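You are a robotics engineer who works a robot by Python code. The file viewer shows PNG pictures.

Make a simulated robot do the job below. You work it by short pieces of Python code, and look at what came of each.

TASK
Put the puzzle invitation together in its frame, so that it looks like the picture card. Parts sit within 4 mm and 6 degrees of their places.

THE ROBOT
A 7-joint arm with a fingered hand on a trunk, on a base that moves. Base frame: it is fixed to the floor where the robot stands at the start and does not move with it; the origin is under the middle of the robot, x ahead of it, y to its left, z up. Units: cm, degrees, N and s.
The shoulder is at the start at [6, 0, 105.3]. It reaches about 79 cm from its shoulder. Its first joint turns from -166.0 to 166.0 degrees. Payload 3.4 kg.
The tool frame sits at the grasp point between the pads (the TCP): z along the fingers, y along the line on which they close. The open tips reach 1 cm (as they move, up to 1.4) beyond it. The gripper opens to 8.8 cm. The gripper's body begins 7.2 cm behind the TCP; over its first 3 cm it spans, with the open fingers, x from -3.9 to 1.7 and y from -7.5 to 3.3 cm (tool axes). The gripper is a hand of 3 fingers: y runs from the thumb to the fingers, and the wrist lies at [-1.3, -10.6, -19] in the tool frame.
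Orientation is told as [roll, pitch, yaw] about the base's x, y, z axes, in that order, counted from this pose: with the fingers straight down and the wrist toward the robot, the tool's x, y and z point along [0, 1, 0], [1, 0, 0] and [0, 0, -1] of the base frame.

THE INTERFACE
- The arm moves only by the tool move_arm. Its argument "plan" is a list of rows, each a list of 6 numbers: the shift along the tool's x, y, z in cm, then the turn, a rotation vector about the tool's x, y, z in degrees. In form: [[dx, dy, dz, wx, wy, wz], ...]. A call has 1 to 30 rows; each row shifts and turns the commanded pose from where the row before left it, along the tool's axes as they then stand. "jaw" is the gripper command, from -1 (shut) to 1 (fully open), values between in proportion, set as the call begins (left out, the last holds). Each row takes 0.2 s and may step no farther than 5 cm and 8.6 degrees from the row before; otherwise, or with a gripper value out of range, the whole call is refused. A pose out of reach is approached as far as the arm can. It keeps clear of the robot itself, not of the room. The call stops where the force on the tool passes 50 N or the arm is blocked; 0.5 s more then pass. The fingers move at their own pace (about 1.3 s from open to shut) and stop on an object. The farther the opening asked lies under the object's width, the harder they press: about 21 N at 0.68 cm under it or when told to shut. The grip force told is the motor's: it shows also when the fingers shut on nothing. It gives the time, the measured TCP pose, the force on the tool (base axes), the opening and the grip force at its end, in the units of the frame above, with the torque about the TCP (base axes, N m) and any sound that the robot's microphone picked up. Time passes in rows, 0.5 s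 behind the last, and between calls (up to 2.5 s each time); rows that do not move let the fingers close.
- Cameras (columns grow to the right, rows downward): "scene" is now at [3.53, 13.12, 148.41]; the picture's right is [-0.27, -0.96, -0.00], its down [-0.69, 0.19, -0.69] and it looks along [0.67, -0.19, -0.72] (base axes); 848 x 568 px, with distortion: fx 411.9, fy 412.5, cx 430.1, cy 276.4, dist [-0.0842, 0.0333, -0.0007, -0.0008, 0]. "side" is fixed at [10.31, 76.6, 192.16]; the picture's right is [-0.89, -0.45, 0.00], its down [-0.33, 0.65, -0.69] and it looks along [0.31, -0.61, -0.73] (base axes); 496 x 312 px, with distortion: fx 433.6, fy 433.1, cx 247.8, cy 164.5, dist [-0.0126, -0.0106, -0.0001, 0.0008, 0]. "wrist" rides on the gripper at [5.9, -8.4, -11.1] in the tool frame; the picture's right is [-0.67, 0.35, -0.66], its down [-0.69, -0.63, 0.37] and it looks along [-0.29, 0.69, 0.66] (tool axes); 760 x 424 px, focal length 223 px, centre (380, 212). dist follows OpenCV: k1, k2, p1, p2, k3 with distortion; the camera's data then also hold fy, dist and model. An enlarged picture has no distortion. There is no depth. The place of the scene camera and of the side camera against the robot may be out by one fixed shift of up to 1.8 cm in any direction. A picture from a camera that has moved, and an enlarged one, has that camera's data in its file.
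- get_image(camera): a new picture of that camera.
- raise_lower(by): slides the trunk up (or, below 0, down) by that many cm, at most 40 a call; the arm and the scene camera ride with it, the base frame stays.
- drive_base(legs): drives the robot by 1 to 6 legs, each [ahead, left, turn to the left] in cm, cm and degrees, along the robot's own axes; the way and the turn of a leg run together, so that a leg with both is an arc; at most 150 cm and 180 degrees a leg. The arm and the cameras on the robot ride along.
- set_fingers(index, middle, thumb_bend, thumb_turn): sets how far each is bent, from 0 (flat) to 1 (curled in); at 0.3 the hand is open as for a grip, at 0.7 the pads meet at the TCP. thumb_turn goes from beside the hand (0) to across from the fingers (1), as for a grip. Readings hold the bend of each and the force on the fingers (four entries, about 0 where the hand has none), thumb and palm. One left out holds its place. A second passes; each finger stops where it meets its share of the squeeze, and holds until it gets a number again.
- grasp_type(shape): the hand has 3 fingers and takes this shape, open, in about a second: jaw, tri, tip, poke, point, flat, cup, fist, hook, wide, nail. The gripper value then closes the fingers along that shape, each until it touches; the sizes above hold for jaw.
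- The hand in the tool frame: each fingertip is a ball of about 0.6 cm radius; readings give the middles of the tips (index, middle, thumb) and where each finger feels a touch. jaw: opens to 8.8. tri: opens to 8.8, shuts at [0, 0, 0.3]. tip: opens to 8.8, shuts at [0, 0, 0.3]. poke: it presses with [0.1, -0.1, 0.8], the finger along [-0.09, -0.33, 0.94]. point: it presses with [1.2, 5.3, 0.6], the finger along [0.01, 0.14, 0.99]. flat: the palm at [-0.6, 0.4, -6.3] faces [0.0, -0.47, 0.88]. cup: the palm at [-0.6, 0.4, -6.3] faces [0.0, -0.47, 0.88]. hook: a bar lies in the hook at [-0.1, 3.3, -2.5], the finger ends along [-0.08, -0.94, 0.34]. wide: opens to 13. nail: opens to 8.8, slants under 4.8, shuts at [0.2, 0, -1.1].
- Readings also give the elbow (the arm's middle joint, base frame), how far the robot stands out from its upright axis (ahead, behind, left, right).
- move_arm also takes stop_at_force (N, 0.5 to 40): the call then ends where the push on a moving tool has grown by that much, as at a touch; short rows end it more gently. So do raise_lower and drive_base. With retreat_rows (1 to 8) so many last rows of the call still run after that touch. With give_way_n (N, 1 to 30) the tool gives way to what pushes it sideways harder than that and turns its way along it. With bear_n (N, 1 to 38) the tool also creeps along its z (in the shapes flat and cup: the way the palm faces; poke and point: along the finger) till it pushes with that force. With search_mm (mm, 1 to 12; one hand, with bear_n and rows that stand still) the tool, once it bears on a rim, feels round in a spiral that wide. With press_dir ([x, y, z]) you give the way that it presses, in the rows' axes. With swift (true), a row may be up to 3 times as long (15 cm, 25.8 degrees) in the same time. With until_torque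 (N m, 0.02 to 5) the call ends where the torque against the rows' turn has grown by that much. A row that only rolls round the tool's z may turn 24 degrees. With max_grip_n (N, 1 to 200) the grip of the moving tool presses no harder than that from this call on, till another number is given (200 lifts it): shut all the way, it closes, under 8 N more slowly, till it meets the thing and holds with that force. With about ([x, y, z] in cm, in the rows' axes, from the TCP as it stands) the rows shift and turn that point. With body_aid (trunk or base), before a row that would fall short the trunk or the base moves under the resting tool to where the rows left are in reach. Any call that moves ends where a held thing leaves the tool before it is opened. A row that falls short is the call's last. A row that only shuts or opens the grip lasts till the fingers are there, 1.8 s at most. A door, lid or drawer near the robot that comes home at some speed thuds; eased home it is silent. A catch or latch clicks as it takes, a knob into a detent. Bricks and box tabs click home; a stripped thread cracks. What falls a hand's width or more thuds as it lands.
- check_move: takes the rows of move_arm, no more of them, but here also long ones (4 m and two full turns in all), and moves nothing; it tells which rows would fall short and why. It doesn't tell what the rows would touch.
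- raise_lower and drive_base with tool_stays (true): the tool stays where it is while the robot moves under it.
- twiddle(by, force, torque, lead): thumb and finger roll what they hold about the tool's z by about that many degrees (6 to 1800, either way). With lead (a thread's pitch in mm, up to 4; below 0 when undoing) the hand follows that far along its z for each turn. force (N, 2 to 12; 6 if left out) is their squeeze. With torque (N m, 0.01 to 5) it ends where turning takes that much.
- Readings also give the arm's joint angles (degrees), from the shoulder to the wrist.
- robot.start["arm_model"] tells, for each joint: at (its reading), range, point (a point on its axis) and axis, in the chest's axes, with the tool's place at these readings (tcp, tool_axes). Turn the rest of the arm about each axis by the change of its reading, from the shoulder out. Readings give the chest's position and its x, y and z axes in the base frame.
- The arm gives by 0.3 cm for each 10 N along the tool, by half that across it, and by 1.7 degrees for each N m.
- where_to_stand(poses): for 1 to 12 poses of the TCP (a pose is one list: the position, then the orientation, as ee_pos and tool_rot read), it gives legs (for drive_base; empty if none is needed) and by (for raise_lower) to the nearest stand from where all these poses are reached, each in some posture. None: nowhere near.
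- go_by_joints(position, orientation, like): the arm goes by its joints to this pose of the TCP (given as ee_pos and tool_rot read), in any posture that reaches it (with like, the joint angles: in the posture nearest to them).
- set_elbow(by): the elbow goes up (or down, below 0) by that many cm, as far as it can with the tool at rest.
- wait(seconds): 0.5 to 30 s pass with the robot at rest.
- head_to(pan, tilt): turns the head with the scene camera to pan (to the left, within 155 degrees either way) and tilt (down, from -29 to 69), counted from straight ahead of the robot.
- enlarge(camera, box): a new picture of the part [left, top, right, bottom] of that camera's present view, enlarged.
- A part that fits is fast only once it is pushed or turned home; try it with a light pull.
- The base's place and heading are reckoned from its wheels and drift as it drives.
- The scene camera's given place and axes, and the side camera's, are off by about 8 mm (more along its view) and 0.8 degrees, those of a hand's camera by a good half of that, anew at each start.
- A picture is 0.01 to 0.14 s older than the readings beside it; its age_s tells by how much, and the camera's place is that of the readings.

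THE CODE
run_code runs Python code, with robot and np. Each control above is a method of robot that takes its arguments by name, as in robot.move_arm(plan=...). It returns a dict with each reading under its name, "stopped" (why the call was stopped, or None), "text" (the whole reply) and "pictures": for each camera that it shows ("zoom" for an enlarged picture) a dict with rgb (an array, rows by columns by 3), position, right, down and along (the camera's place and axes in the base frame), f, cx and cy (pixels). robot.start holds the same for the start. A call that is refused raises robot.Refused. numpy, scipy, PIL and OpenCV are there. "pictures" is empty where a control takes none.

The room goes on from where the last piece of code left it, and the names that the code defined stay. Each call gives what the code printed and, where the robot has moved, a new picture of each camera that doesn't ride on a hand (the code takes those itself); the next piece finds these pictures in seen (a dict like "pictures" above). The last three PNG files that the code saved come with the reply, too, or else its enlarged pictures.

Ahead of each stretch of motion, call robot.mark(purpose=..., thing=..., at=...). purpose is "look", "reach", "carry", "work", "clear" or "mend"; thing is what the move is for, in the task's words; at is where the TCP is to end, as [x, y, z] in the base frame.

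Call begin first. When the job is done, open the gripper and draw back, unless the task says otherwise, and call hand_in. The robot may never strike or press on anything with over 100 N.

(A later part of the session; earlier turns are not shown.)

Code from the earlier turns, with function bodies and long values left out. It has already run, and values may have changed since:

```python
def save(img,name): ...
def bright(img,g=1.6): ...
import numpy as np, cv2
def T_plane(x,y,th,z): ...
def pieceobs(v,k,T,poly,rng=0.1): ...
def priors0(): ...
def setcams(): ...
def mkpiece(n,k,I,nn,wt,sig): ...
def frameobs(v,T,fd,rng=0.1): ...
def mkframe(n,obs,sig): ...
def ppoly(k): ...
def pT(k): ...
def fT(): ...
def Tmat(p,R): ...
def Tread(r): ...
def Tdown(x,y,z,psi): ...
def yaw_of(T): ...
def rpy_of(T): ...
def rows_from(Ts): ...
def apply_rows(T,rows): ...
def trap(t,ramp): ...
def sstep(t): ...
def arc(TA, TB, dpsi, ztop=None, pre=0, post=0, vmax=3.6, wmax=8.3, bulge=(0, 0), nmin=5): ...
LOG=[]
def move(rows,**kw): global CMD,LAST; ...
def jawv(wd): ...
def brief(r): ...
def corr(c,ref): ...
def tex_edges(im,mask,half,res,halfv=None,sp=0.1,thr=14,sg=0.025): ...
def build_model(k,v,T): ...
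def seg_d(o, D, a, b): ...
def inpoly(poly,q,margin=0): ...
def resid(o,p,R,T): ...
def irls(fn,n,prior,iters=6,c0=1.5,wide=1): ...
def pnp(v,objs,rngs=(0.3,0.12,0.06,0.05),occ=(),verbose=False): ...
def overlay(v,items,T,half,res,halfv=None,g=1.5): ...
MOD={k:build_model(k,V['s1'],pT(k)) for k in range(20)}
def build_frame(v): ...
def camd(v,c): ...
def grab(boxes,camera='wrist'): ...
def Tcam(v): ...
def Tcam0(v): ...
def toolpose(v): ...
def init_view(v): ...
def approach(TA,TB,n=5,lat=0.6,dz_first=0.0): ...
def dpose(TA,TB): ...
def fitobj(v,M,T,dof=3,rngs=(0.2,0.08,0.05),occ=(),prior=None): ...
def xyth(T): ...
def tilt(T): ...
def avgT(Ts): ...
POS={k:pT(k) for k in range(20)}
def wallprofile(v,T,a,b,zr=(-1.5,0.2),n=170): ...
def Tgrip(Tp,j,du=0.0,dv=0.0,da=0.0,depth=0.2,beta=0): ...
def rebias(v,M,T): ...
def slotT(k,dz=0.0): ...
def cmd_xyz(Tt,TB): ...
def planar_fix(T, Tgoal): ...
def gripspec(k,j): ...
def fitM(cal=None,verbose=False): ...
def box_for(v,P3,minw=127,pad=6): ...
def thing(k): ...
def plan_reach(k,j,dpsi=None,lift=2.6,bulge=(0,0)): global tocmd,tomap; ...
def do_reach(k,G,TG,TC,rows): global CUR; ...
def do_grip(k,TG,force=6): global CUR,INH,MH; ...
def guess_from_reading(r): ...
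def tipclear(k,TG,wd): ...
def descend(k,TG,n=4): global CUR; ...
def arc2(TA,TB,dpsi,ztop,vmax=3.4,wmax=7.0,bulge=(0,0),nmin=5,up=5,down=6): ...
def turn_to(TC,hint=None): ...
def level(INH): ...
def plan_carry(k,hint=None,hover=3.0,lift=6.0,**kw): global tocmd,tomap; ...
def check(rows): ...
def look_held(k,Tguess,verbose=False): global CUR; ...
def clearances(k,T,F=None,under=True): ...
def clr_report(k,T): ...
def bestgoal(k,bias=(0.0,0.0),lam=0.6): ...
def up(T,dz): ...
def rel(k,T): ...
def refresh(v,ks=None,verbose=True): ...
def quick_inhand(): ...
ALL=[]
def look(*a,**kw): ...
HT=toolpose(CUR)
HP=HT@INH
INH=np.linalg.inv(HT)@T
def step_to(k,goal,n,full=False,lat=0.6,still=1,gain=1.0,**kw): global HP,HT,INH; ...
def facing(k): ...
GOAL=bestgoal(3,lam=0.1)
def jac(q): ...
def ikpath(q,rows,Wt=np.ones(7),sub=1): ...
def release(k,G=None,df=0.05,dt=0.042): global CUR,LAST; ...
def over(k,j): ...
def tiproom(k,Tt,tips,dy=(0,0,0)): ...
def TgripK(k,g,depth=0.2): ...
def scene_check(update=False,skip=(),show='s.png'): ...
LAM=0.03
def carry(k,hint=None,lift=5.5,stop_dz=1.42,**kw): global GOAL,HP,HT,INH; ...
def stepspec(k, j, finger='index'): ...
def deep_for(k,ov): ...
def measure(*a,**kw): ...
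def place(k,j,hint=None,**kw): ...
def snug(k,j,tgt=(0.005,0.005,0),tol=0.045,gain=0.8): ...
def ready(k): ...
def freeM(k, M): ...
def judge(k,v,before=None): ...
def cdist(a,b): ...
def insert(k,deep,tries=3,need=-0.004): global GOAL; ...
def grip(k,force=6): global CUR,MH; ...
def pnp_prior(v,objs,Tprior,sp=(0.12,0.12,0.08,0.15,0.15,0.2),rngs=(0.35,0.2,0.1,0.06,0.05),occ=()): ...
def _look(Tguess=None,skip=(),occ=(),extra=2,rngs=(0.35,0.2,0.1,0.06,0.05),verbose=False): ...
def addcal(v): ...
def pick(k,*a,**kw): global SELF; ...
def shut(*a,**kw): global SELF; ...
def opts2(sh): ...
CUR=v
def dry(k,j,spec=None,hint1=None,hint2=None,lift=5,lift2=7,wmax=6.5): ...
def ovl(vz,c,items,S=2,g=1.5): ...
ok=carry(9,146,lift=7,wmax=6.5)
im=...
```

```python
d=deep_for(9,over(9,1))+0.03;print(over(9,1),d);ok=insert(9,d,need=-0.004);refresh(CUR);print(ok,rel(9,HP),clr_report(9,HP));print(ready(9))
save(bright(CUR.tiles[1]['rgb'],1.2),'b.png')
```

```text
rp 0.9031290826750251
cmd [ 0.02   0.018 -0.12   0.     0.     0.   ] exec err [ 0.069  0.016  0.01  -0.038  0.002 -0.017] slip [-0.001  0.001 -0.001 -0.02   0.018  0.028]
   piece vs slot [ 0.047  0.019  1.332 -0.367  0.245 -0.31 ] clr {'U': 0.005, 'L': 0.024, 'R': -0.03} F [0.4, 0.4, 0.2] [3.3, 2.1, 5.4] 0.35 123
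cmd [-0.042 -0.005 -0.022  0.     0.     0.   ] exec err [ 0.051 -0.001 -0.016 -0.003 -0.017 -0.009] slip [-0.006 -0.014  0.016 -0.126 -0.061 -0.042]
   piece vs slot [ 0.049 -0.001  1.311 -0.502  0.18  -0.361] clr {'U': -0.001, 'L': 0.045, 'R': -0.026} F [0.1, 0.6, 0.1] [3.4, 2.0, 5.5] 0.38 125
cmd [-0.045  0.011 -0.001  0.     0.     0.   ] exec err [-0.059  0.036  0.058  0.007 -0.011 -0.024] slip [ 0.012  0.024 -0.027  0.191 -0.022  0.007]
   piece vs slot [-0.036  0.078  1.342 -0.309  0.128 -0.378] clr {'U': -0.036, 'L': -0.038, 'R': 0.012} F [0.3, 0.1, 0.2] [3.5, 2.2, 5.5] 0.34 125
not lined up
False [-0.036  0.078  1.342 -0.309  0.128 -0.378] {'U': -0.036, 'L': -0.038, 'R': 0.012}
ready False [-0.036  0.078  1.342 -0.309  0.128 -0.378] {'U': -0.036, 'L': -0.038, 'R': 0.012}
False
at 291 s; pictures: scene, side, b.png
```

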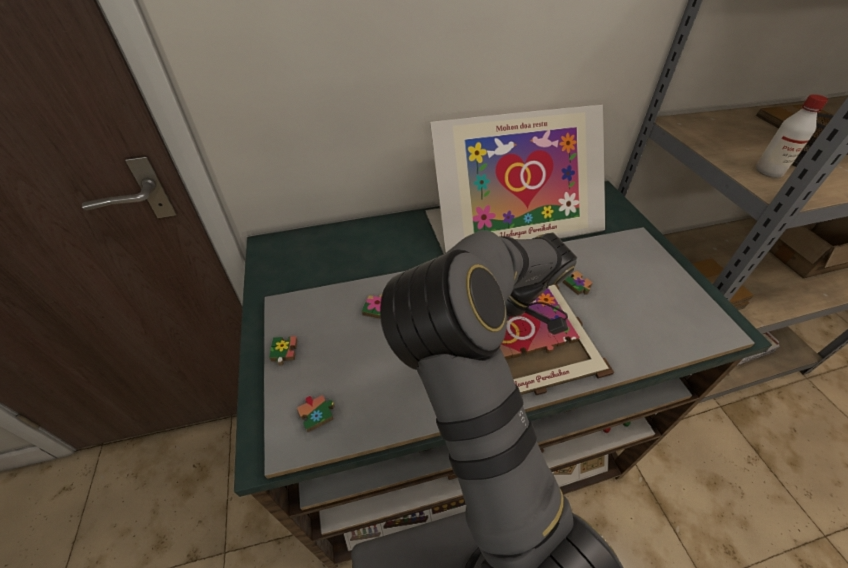

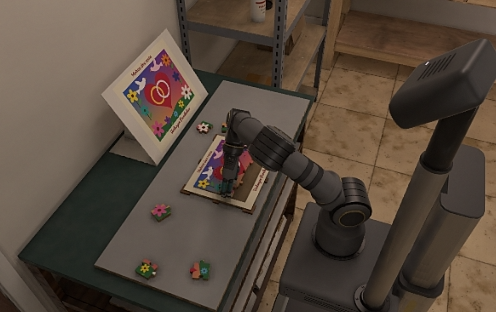

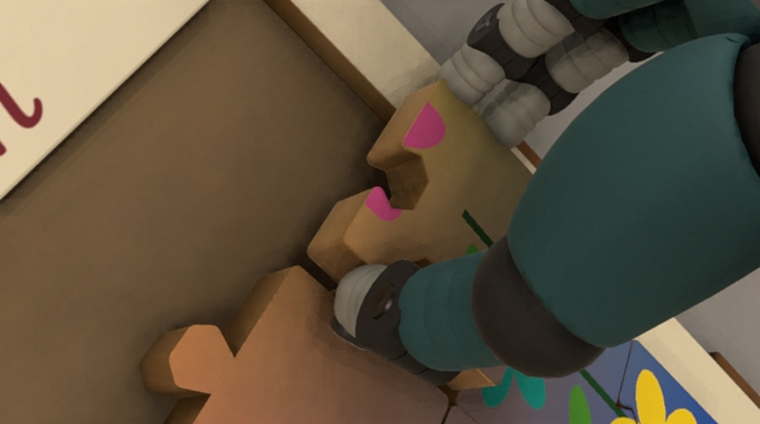

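```python
g=up(GOAL,1.30);y=xyth(HP)[2];g=T_plane(*xyth(g)[:2],y,g[2,3])
r=step_to(9,g,1,lat=1,gain=0.55)
print(min(clr_report(9,HP).values()))
if min(clr_report(9,HP).values())>-0.014:
    ok=insert(9,d,need=-0.014);refresh(CUR);print(ok,rel(9,HP),clr_report(9,HP));print(ready(9))
save(bright(CUR.tiles[1]['rgb'],1.2),'b.png')
```

```text
cmd [ 0.015 -0.032 -0.042  0.     0.     0.   ] exec err [ 0.01  -0.005  0.035 -0.01   0.012  0.024] slip [-0.01  -0.018  0.02  -0.117  0.083  0.012]
   piece vs slot [-0.027  0.022  1.354 -0.426  0.235 -0.342] clr {'U': 0.018, 'L': 0.021, 'R': 0.018} F [0.2, 0.6, 0.3] [3.5, 2.1, 5.5] 0.37 125
0.018
cmd [ 0.007 -0.001 -0.451  0.     0.     0.   ] exec err [-0.078 -0.051  0.017 -0.006 -0.011  0.003] slip [-0.011 -0.024  0.029 -0.126 -0.228  0.03 ]
   piece vs slot [-0.116 -0.045  0.949 -0.581  0.01  -0.311] clr {'U': -0.079, 'L': 0.092, 'R': -0.061} F [0.0, 0.0, -0.1] [3.4, 2.1, 5.6] 0.34 123
   update 5 [0.027 0.009 0.396] -> [-0.004  0.03  -0.06 ] 254 0.35
True [-0.116 -0.045  0.949 -0.581  0.01  -0.311] {'U': -0.095, 'L': 0.092, 'R': -0.061}
ready False [-0.116 -0.045  0.949 -0.581  0.01  -0.311] {'U': -0.095, 'L': 0.092, 'R': -0.061}
False
at 292 s; pictures: scene, side, b.png
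```

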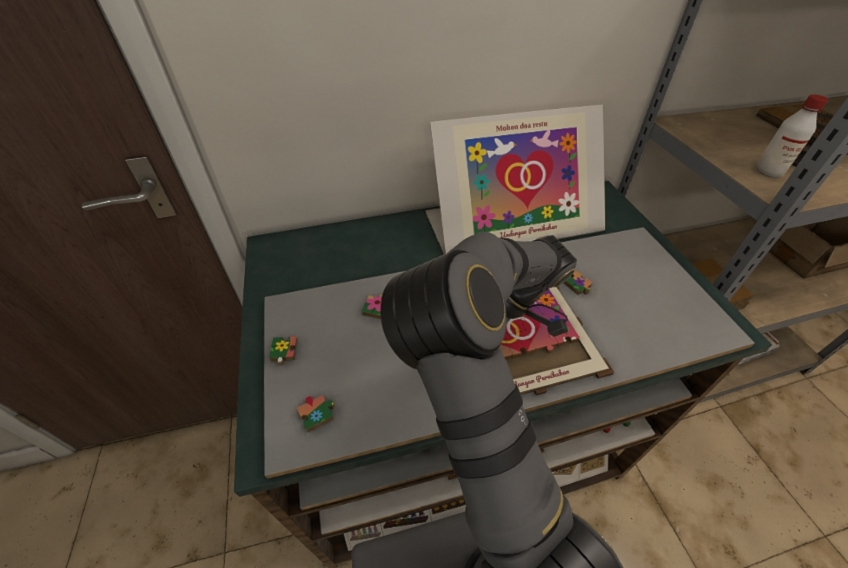

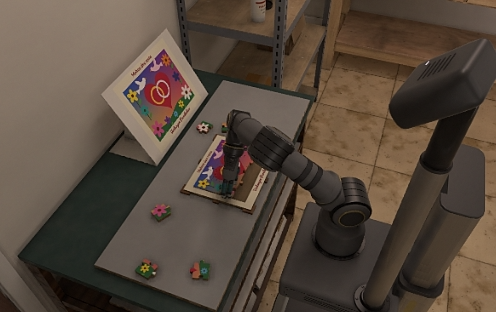

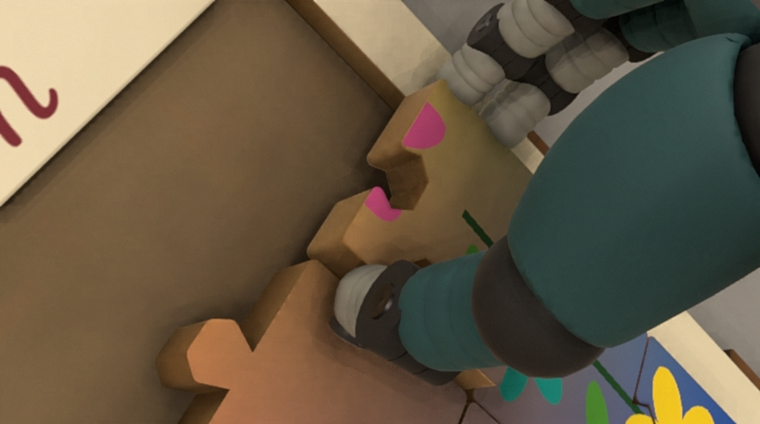

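```python
for j in (1,5,16,13,10):
    T,info=fitobj(CUR,freeM(j,MOD[j]),POS[j],3,(0.2,0.1,0.06,0.04),occ=[(HP,MOD[9]['poly'])])
    print(j,rel(j,POS[j])[[0,1,5]],'->',None if T is None else rel(j,T)[[0,1,5]],info)
print(CUR.info,CUR.sg)
im=ovl(CUR,CUR.tiles[1],[(up(HP,dz),MOD[9]['poly'],(0,0,255)) for dz in (0,-1.2)]+[(POS[j],MOD[j]['poly'],(0,255,0)) for j in (1,5)],S=2);save(im,'ov.png')
```

```text
1 [-0.015  0.008  0.59 ] -> [-0.015  0.012  0.681] {'n': 125, 'med': 0.28, 'sg': array([0.001, 0.002, 0.051])}
5 [-0.004  0.03  -0.06 ] -> [-0.     0.033 -0.12 ] {'n': 130, 'med': 0.32, 'sg': array([0.002, 0.002, 0.059])}
16 [ 0.003  0.002 -0.11 ] -> [-0.002  0.003 -0.017] {'n': 140, 'med': 0.34, 'sg': array([0.004, 0.002, 0.101])}
13 [-0.007 -0.003  0.603] -> [-0.007 -0.007  0.652] {'n': 155, 'med': 0.2, 'sg': array([0.001, 0.002, 0.048])}
10 [0.026 0.039 0.014] -> [ 0.022  0.037 -0.165] {'n': 277, 'med': 0.51, 'sg': array([0.002, 0.002, 0.06 ])}
{1: (249, 0.35), 5: (259, 1.38), 7: (90, 0.4), 8: (74, 0.39), 10: (394, 0.72), 13: (233, 0.27), 15: (9, 0.31), 16: (389, 0.49), 17: (373, 0.54), 'f': (650, 0.41)} [0.002 0.001 0.002 0.006 0.006 0.003]
at 292 s; pictures: ov.png
```

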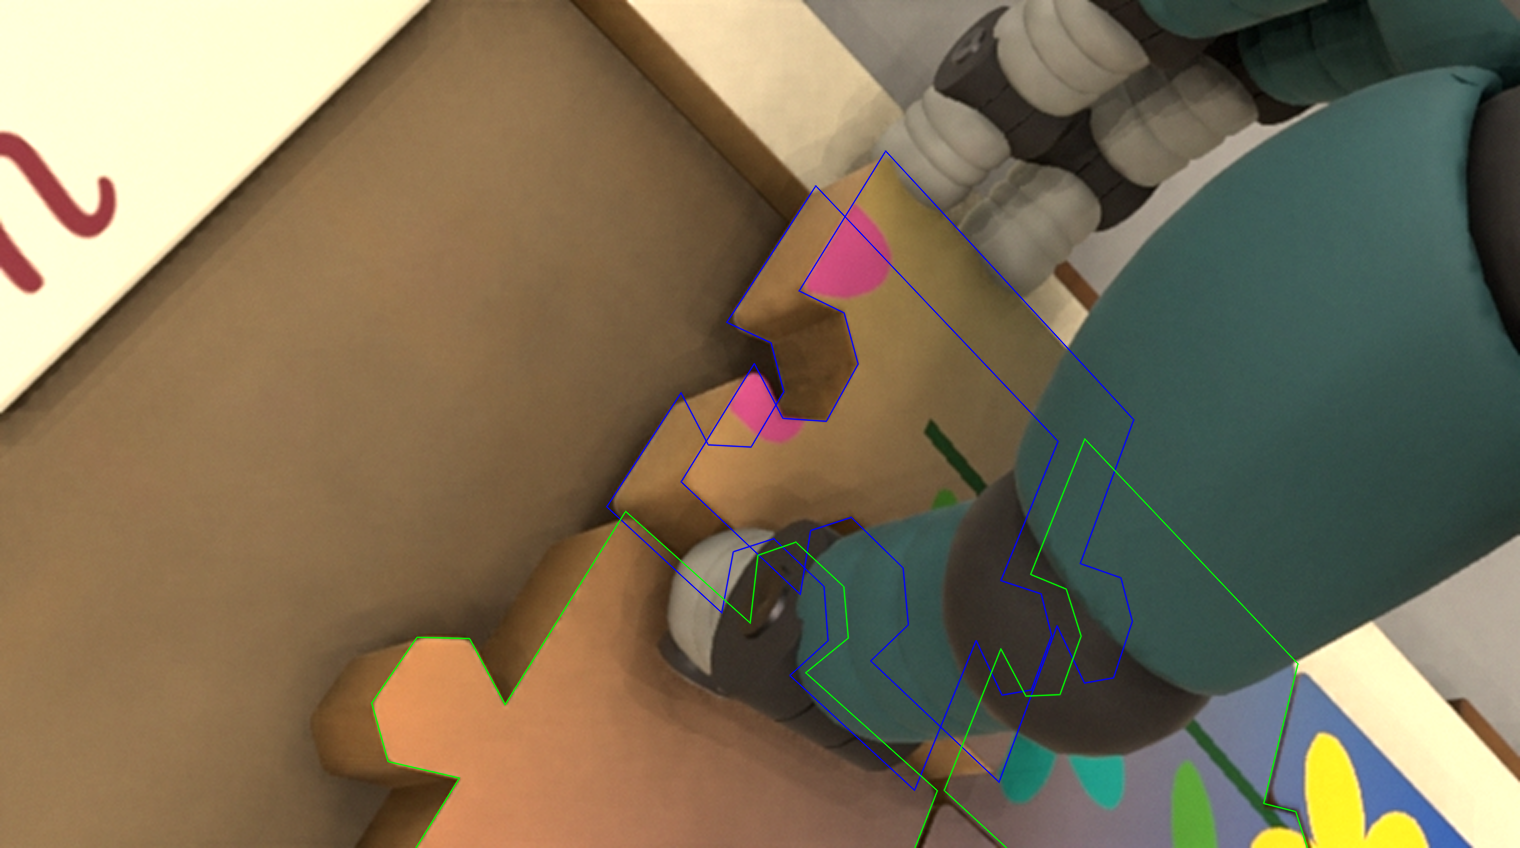

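```python
HPc=HP.copy();HPc[:3,3]+=np.array([0.026,0.046,-0.056]);print(rel(9,HPc),clr_report(9,HPc));HP=HPc
r=step_to(9,slotT(9,0.90)@T_plane(0.0,0.005,-0.3,0),1,lat=1,gain=0.75);refresh(CUR)
Hc=HT@INH;print('by the hand alone',rel(9,Hc),clr_report(9,Hc))
save(bright(CUR.tiles[1]['rgb'],1.2),'b.png')
```

```text
[-0.086 -0.001  0.893 -0.581  0.01  -0.311] {'U': -0.043, 'L': 0.049, 'R': -0.011}
cmd [ 0.063  0.02   0.007  0.    -0.     0.011] exec err [-0.035 -0.009 -0.006 -0.003  0.007 -0.008] slip [-0.025 -0.045  0.054  0.018  0.029  0.   ]
   piece vs slot [-0.086 -0.035  0.948 -0.562  0.045 -0.308] clr {'U': -0.074, 'L': 0.083, 'R': -0.041} F [0.7, 0.4, 0.3] [3.4, 2.1, 5.5] 0.3 125
by the hand alone [-0.057  0.007  0.894 -0.583  0.018 -0.308] {'U': -0.023, 'L': 0.04, 'R': 0.002}
at 293 s; pictures: scene, side, b.png
```

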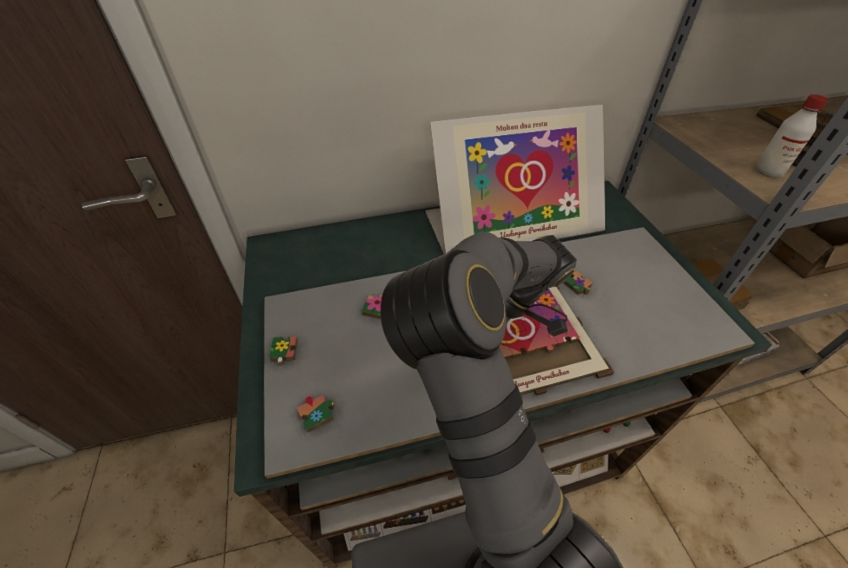

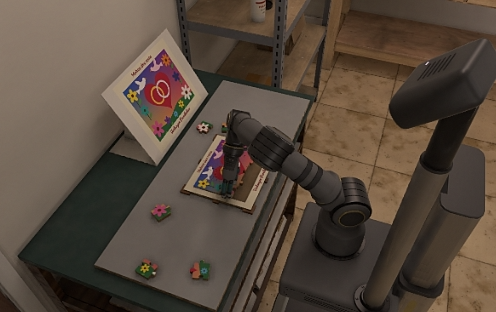

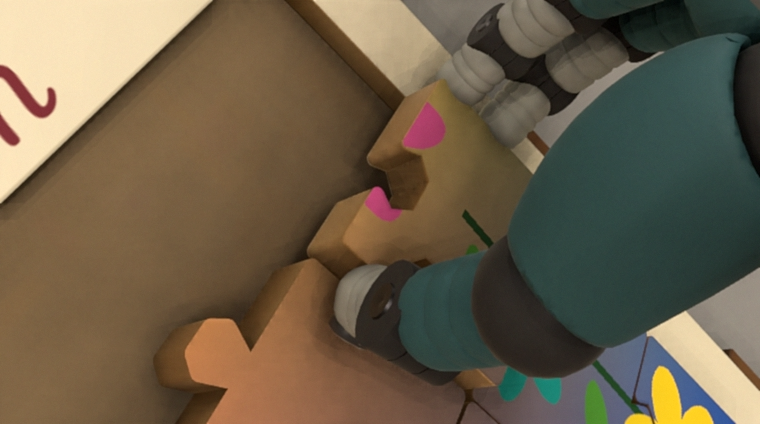

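```python
HP=Hc
r=step_to(9,slotT(9,0.90)@T_plane(0.015,0.0,-0.3,0),1,lat=1,gain=0.85);refresh(CUR)
Hc=HT@INH;print('by the hand alone',rel(9,Hc),clr_report(9,Hc))
HP=Hc;print(ready(9))
save(bright(CUR.tiles[1]['rgb'],1.2),'b.png')
```

```text
cmd [0.061 0.01  0.006 0.    0.    0.008] exec err [ 0.114  0.033 -0.032 -0.001  0.007  0.002] slip [-0.031 -0.053  0.055 -0.045  0.254 -0.104]
   piece vs slot [ 0.085 -0.017  0.922 -0.603  0.282 -0.401] clr {'U': -0.068, 'L': 0.062, 'R': -0.063} F [-0.1, 0.5, -0.4] [3.4, 2.1, 5.6] 0.31 119
   update 5 [-0.004  0.03  -0.06 ] -> [ 0.071  0.038 -0.349] 236 0.56
   update 1 [-0.015  0.008  0.59 ] -> [ 0.012  0.033 -0.839] 243 0.57
by the hand alone [ 0.122  0.032  0.867 -0.583  0.024 -0.298] {'U': -0.018, 'L': 0.016, 'R': -0.011}
ready False [ 0.122  0.032  0.867 -0.583  0.024 -0.298] {'U': -0.018, 'L': 0.016, 'R': -0.011}
False
at 293 s; pictures: scene, side, b.png
```

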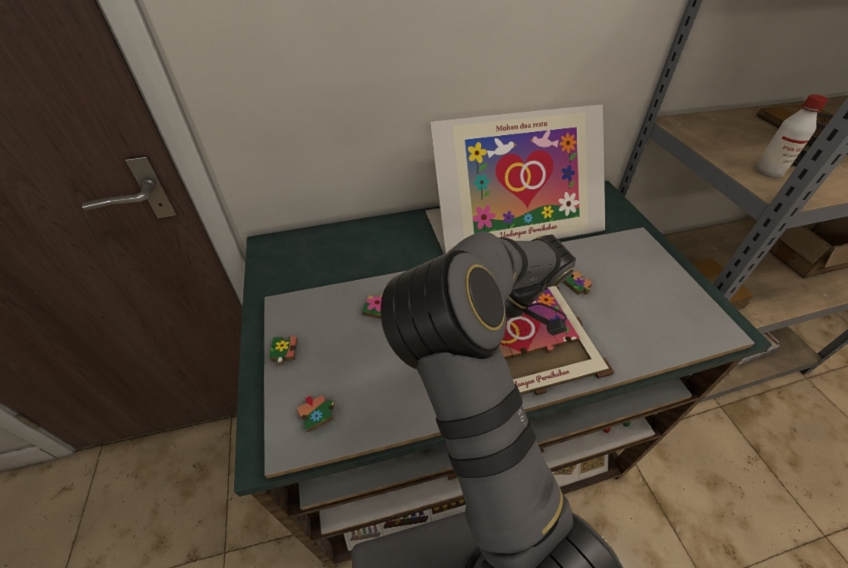

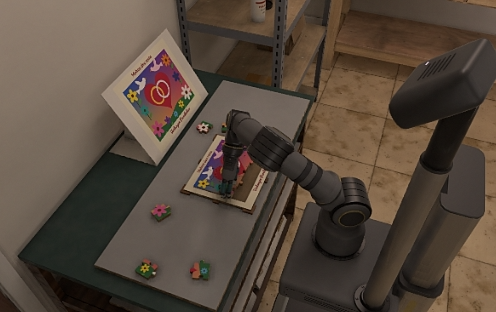

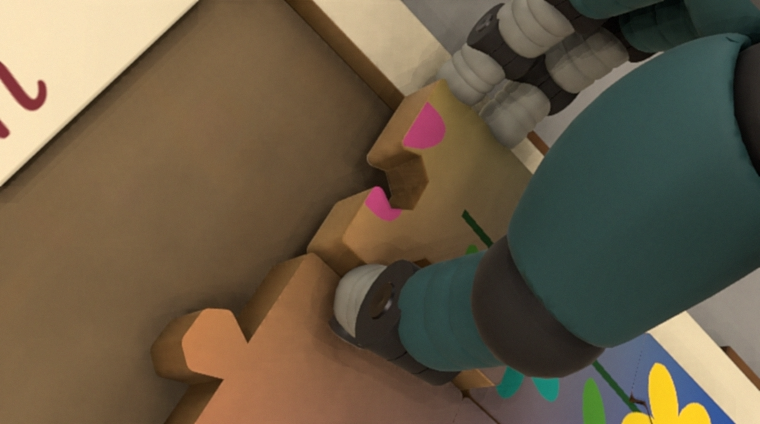

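```python
r=step_to(9,slotT(9,0.90)@T_plane(0.03,-0.015,-0.3,0),1,lat=1,gain=0.7);refresh(CUR)
Hc=HT@INH;print('by the hand alone',rel(9,Hc),clr_report(9,Hc))
HP=Hc;print(ready(9))
save(bright(CUR.tiles[1]['rgb'],1.2),'b.png')
```

```text
cmd [-0.061 -0.031  0.033 -0.    -0.    -0.002] exec err [ 0.061  0.034 -0.038  0.003 -0.009 -0.006] slip [-0.032 -0.052  0.057 -0.05   0.135 -0.091]
   piece vs slot [ 0.085 -0.013  0.919 -0.617  0.155 -0.396] clr {'U': -0.034, 'L': 0.059, 'R': -0.028} F [-0.4, -0.5, -0.1] [3.3, 2.1, 5.6] 0.32 121
by the hand alone [ 0.122  0.035  0.862 -0.581  0.015 -0.306] {'U': -0.017, 'L': 0.013, 'R': -0.009}
ready False [ 0.122  0.035  0.862 -0.581  0.015 -0.306] {'U': -0.017, 'L': 0.013, 'R': -0.009}
False
at 294 s; pictures: scene, side, b.png
```

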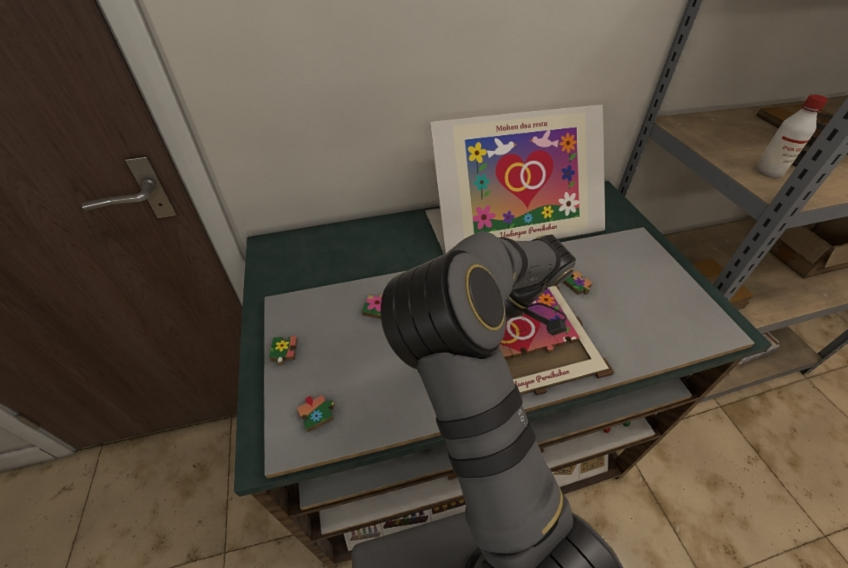

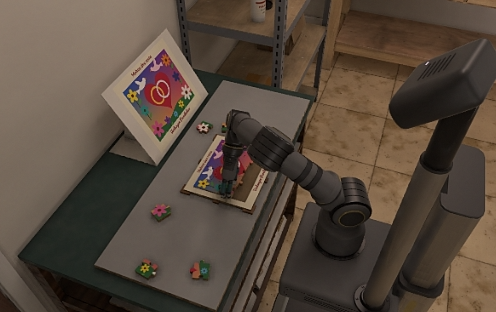

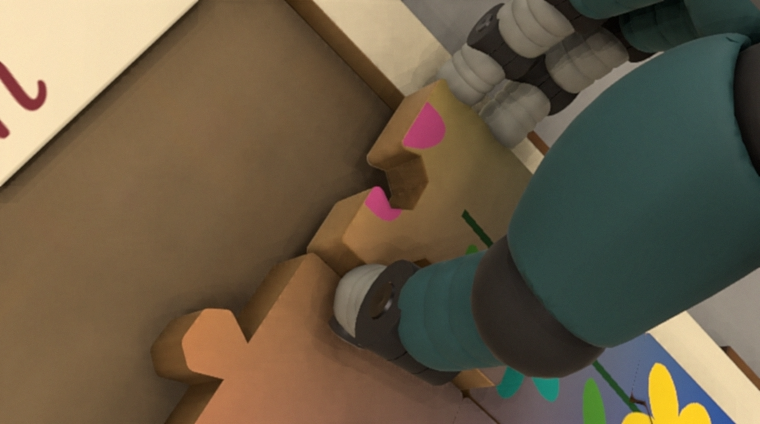

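```python
r=step_to(9,slotT(9,0.88)@T_plane(0.03,-0.015,-0.3,0),1,lat=1,gain=0.35);refresh(CUR)
Hc=HT@INH;print('by the hand alone',rel(9,Hc),clr_report(9,Hc))
HP=Hc;print(ready(9))
save(bright(CUR.tiles[1]['rgb'],1.2),'b.png')
```

```text
cmd [-0.031 -0.016  0.018  0.     0.     0.006] exec err [-0.086 -0.015  0.033  0.018  0.008 -0.023] slip [-0.025 -0.043  0.047  0.104  0.049 -0.057]
   piece vs slot [-0.026 -0.024  0.96  -0.454  0.061 -0.38 ] clr {'U': -0.085, 'L': 0.067, 'R': -0.068} F [-0.8, 0.3, -1.0] [3.3, 2.2, 5.5] 0.29 121
by the hand alone [ 0.003  0.015  0.913 -0.563  0.022 -0.323] {'U': -0.036, 'L': 0.032, 'R': -0.021}
ready True [ 0.003  0.015  0.913 -0.563  0.022 -0.323] {'U': -0.036, 'L': 0.032, 'R': -0.021}
True
at 294 s; pictures: scene, side, b.png
```

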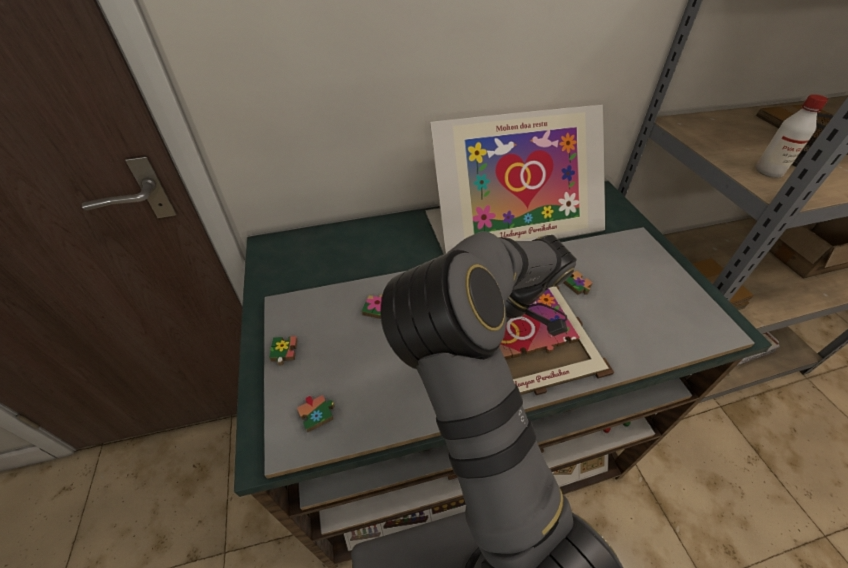

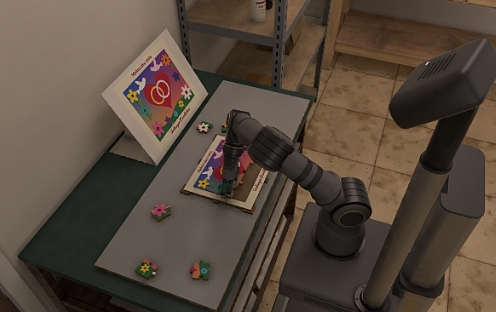

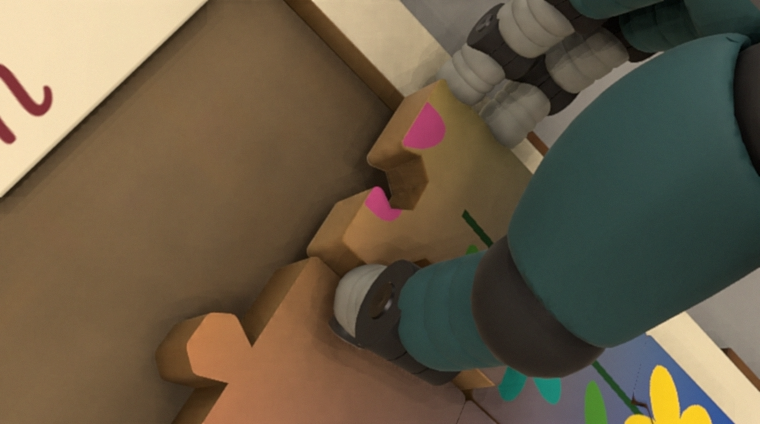

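```python
ok=release(9);print(ok)
save(bright(CUR.tiles[1]['rgb'],1.2),'b.png')
REM=[2,14,7,0,11]
if ok:
    g=bestgoal(2,lam=LAM);print(rel(2,g)[[0,1,5]],clr_report(2,g),gripspec(2,1))
    rows,rows2,a,b=dry(2,1,None,None,None,lift=5,lift2=5.5)
```

```text
released 9 from [ 0.003  0.015  0.913 -0.563  0.022 -0.323] to [ 0.024 -0.048  0.097 -0.25   0.139  0.301] 186 0.35 fingers [0.0, 0.1, 0.1, 0.0, 0.0, 0.1] 5.17
   update 1 [ 0.012  0.033 -0.839] -> [-0.     0.028 -0.393] 261 0.51
SEATED [0.067 0.024 0.41 ] 0.5 {'U': 0.022, 'L': 0.007, 'R': -0.011}
True
[ 0.06  -0.015  0.531] {'U': 0.042, 'L': 0.042, 'D': 0.087} {'j': 1, 'du': np.float64(-0.3750000000000001), 'dv': np.float64(0.036064521873267405), 'da': np.float64(-3.1080874766073117e-17), 'wd': np.float64(5.495723064025751), 'typ': 'FT'}
dry 2 1 turns -31 30 rows 12 13
every row is in reach
every row is in reach
at 295 s; pictures: scene, side, b.png
```

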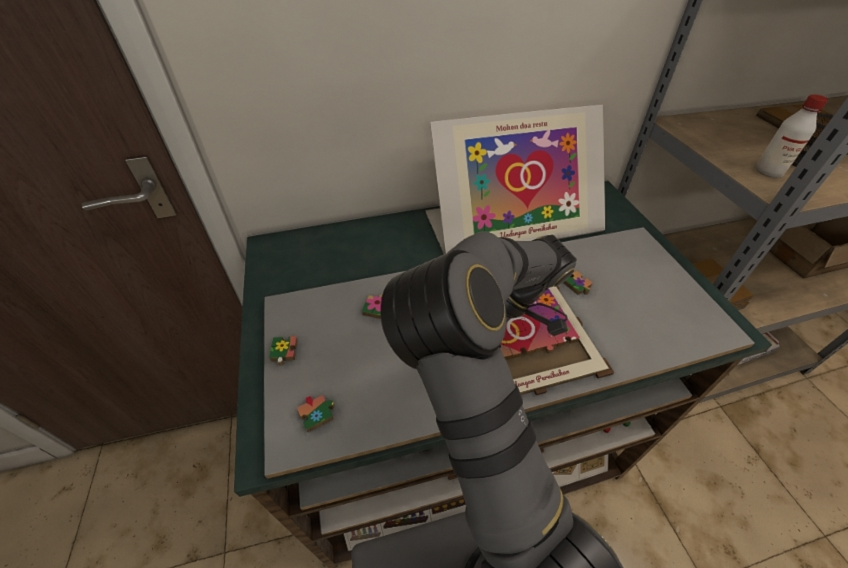

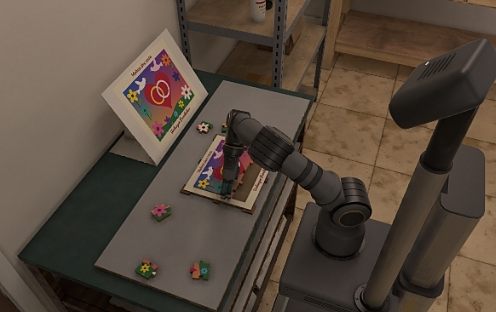

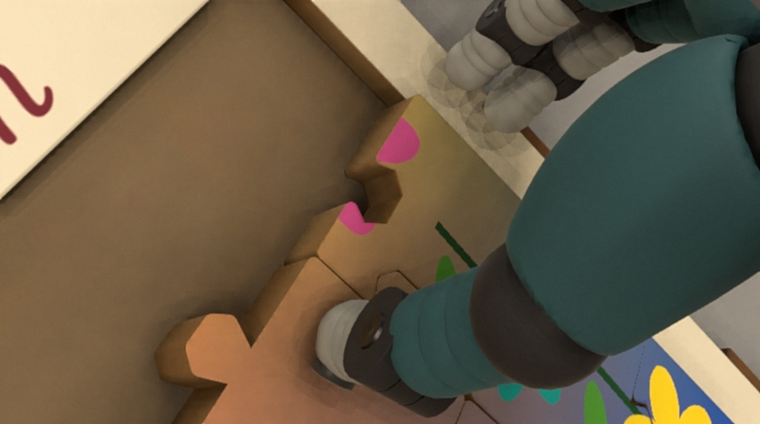

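```python
print(len(ALL),len(LOG),type(LOG[-1]),[type(x) for x in LOG[-1]])
rowsout=[]
for a,b in zip(ALL[:-1],ALL[1:]):
    if b[0]-a[0]!=1: continue
    c=dpose(a[1],b[1]);m=dpose(a[2],b[2])
    if np.linalg.norm(c[:3])<0.7 and np.linalg.norm(c[:3])>1e-4:
        kw=[x for x in LOG[b[0]-1] if isinstance(x,dict) and 'time' not in x]
        print(round(b[4],1),'cmd',np.round(c[:3],3),'err',np.round((m-c)[:3],3),'rot',np.round((m-c)[3:],2),kw)
```

```text
124 146 <class 'tuple'> [<class 'list'>, <class 'dict'>, <class 'dict'>, <class 'numpy.ndarray'>]
77.5 cmd [ 0.09   0.058 -0.14 ] err [-0.02  -0.014 -0.081] rot [-0.01  0.01  0.15] [{}]
78.4 cmd [0.007 0.052 0.   ] err [0.098 0.072 0.022] rot [ 0.47 -0.15 -0.22] [{}]
79.2 cmd [-0.097 -0.123  0.001] err [-0.004  0.035 -0.091] rot [-0.11 -0.04 -0.18] [{}]
79.7 cmd [-0.007 -0.043 -0.   ] err [-0.032  0.023  0.053] rot [ 0.01 -0.   -0.07] [{}]
96.3 cmd [ 0.033 -0.058 -0.14 ] err [ 0.046 -0.014 -0.049] rot [-0.02 -0.02  0.03] [{}]
96.9 cmd [-0.037  0.008  0.   ] err [-0.073  0.003  0.021] rot [-0.01  0.02 -0.34] [{}]
97.3 cmd [ 0.062 -0.002 -0.   ] err [-0.011 -0.015  0.005] rot [-0.   -0.02  0.06] [{}]
98.3 cmd [ 0.009  0.008 -0.301] err [0.022 0.025 0.013] rot [-0.02 -0.    0.08] [{'stop_at_force': 2}]
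99.0 cmd [-0.006  0.067 -0.052] err [ 0.076 -0.047 -0.001] rot [-0.01 -0.01 -0.03] [{}]
99.6 cmd [-0.053  0.037 -0.004] err [-0.027  0.029 -0.073] rot [ 0.    0.05 -0.02] [{}]
116.8 cmd [ 0.092 -0.049 -0.12 ] err [0.067 0.011 0.039] rot [ 0.03 -0.01  0.  ] [{}]
117.3 cmd [-0.019 -0.021 -0.038] err [ 0.022 -0.016 -0.017] rot [-0.01 -0.01 -0.  ] [{}]
117.8 cmd [-0.023 -0.     0.   ] err [-0.013  0.006 -0.024] rot [ 0.01 -0.01  0.  ] [{}]
136.2 cmd [-0.043  0.009 -0.108] err [-0.011  0.015 -0.042] rot [-0.02 -0.02  0.25] [{}]
137.4 cmd [-0.003 -0.005 -0.312] err [-0.01  -0.009 -0.01 ] rot [ 0.   -0.01  0.06] [{'stop_at_force': 2}]
138.2 cmd [-0.016  0.012 -0.   ] err [ 0.019 -0.019 -0.009] rot [ 0.03 -0.01 -0.06] [{}]
156.4 cmd [ 0.     0.007 -0.425] err [ 0.029 -0.029  0.048] rot [0.   0.01 0.01] [{'stop_at_force': 2}]
175.1 cmd [ 0.026  0.005 -0.12 ] err [-0.029 -0.022 -0.06 ] rot [ 0.01 -0.06 -0.1 ] [{}]
175.6 cmd [ 0.026  0.015 -0.07 ] err [0.042 0.026 0.027] rot [-0.04  0.    0.17] [{}]
176.1 cmd [-0.019 -0.01  -0.024] err [ 0.001 -0.001 -0.021] rot [ 0.    0.   -0.01] [{}]
177.2 cmd [-0.006 -0.001 -0.384] err [0.037 0.029 0.019] rot [ 0.01 -0.03 -0.02] [{'stop_at_force': 2}]
190.3 cmd [ 0.077  0.02  -0.12 ] err [ 0.007  0.023 -0.099] rot [-0.02 -0.03  0.19] [{}]
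191.2 cmd [ 0.013 -0.004 -0.206] err [0.052 0.04  0.024] rot [-0.02  0.03  0.01] [{'stop_at_force': 2}]
198.9 cmd [-0.238 -0.245  0.192] err [-0.306 -0.419  0.238] rot [ 0.32 -0.02  0.12] [{}]
199.5 cmd [ 0.19  0.22 -0.18] err [-0.053  0.024  0.12 ] rot [-0.03  0.01 -0.01] [{}]
209.9 cmd [-0.09   0.09  -0.029] err [-0.036  0.032 -0.051] rot [-0.    0.   -0.08] [{}]
228.1 cmd [ 0.014  0.005 -0.12 ] err [-0.006 -0.031  0.025] rot [ 0.02 -0.01  0.02] [{}]
228.5 cmd [ 0.009  0.023 -0.081] err [0.046 0.047 0.029] rot [-0.01 -0.01  0.01] [{}]
229.0 cmd [-0.029 -0.025 -0.028] err [-0.011  0.026 -0.007] rot [-0.    0.   -0.02] [{}]
230.0 cmd [-0.003 -0.017 -0.524] err [-0.015 -0.008  0.059] rot [-0.01 -0.    0.02] [{'stop_at_force': 2}]
238.9 cmd [-0.071 -0.054  0.083] err [ 0.002 -0.046  0.018] rot [0.02 0.02 0.01] [{}]
247.0 cmd [-0.039 -0.006 -0.12 ] err [ 0.011 -0.044 -0.017] rot [ 0.   -0.03  0.  ] [{}]
247.7 cmd [-0.019  0.03  -0.036] err [-0.011  0.003 -0.007] rot [-0.   -0.01 -0.01] [{}]
248.9 cmd [-0.001  0.009 -0.383] err [ 0.071  0.009 -0.004] rot [ 0.01 -0.03 -0.01] [{'stop_at_force': 2}]
269.6 cmd [-0.017  0.002 -0.566] err [-0.026  0.056 -0.031] rot [-0.1  -0.04  0.01] [{'stop_at_force': 2}]
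270.0 cmd [ 0.016 -0.034  0.058] err [-0.042 -0.011 -0.019] rot [0.04 0.02 0.01] [{}]
279.7 cmd [ 0.038 -0.032  0.067] err [ 0.045 -0.001 -0.008] rot [ 0.03 -0.11  0.  ] [{}]
289.7 cmd [ 0.02   0.018 -0.12 ] err [0.07  0.015 0.01 ] rot [-0.04  0.   -0.02] [{}]
290.1 cmd [-0.042 -0.005 -0.022] err [ 0.051 -0.001 -0.016] rot [-0.   -0.02 -0.01] [{}]
290.6 cmd [-0.045  0.011 -0.001] err [-0.059  0.036  0.058] rot [ 0.01 -0.01 -0.02] [{}]
291.2 cmd [ 0.015 -0.032 -0.042] err [ 0.01  -0.006  0.035] rot [-0.01  0.01  0.02] [{}]
292.2 cmd [ 0.005  0.002 -0.451] err [-0.077 -0.054  0.017] rot [-0.01 -0.01  0.  ] [{'stop_at_force': 2}]
292.7 cmd [0.063 0.02  0.007] err [-0.035 -0.009 -0.006] rot [-0.    0.01 -0.01] [{}]
293.4 cmd [0.061 0.01  0.006] err [ 0.114  0.033 -0.032] rot [-0.    0.01  0.  ] [{}]
293.9 cmd [-0.061 -0.031  0.033] err [ 0.061  0.034 -0.038] rot [ 0.   -0.01 -0.01] [{}]
294.4 cmd [-0.031 -0.017  0.018] err [-0.086 -0.015  0.033] rot [ 0.02  0.01 -0.02] [{}]
at 295 s; pictures: none, as the robot has not moved
```

```python
ok=pick(2,1,lift=5);print(ok)
save(bright(CUR.tiles[1]['rgb'],1.2),'b.png')
if ok: vs=scene_check(update=False,skip=(2,),show='s2.png')
```

```text
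pick 2 FT rows 12 turn -31 tip room [(9, None), (9, None), (4.94, 'f')]
every row is in reach
[146.5, -57.4, 122.7, 81.0, 89.1, 73.1, -103.7] [38.23, 14.92, 117.92] [-0.8, -0.3, 0.3] [-52.7, 6.3]
few landmarks {0: (113, 0.74), 2: (432, 0.29), 7: (13, 0.27)} [-0.06   0.052 -0.072 -0.264  0.019 -0.164]
hover err [-0.069  0.096 -0.136 -0.523  0.032 -0.157]
piece [ 0.    -0.    -0.002] 432 0.29
few landmarks {0: (85, 0.49), 2: (390, 0.33)} [-0.063  0.091 -0.048 -0.251 -0.029 -0.227]
grip pose err [-0.034  0.129 -0.044 -0.14  -0.123 -0.138] [0.0, 0.0, 0.1, 0.0, 0.0, 0.0] 6.83
shut 5.08 [3.7, 1.7, 0.1, 0.1, 5.3, 0.0] jaw [0.48, 0.47, 0.46, 0.99]
held 4.89 [3.3, 2.2, 0.0, 0.1, 5.4, 0.0] touch [[0.51, 2.6, 0.35], [-0.95, 2.6, 0.34], [0.02, -2.89, 0.28]] [0.48, 0.47, 0.46, 0.99] [[0.52, 3.06, 0.4], [-0.93, 3.08, 0.41], [-0.03, -3.28, 0.31]]
few landmarks {0: (85, 0.36)} [ 0.023 -0.067 -0.005  0.012 -0.011  0.083]
grip moved piece (tool axes) [-0.061  0.022 -0.019] [-0.021 -0.042  0.032] 362 0.12 tcp over top 0.081
True
10 (0, 0) had [0.026 0.039 0.014] scene [ 0.038  0.034 -0.009] 418 0.33
17 (0, 1) had [ 0.047  0.028 -0.132] scene [ 0.047  0.028 -0.132] 454 0.2
15 (0, 2) had [ 0.021 -0.022 -0.218] scene [ 0.029 -0.012 -0.299] 329 0.72
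19 (0, 3) had [0.023 0.024 0.026] scene [0.023 0.025 0.013] 420 0.43
3 (0, 4) had [0.021 0.006 0.06 ] scene [0.021 0.006 0.059] 477 0.13
5 (1, 0) had [ 0.071  0.038 -0.349] scene [ 0.075  0.033 -0.354] 485 0.38
16 (1, 1) had [ 0.003  0.002 -0.11 ] scene [ 0.006  0.002 -0.185] 401 0.37
8 (1, 2) had [ 0.032 -0.009 -0.493] scene [ 0.031 -0.009 -0.495] 507 0.2
6 (1, 3) had [ 0.035 -0.027 -0.233] scene [ 0.033 -0.027 -0.258] 389 0.51
12 (1, 4) had [ 0.071  0.    -0.077] scene [ 0.071  0.    -0.086] 401 0.37
13 (2, 2) had [-0.007 -0.003  0.603] scene [-0.006  0.     0.54 ] 477 0.24
18 (2, 3) had [0.069 0.011 0.219] scene [0.068 0.011 0.216] 352 0.21
4 (2, 4) had [0.082 0.    0.5  ] scene [0.082 0.    0.497] 430 0.23
1 (2, 1) had [-0.     0.028 -0.393] scene [ 0.     0.027 -0.39 ] 316 0.35
9 (2, 0) had [0.067 0.024 0.41 ] scene [0.072 0.021 0.357] 432 0.49
at 302 s; pictures: scene, side, b.png, s2.png
```

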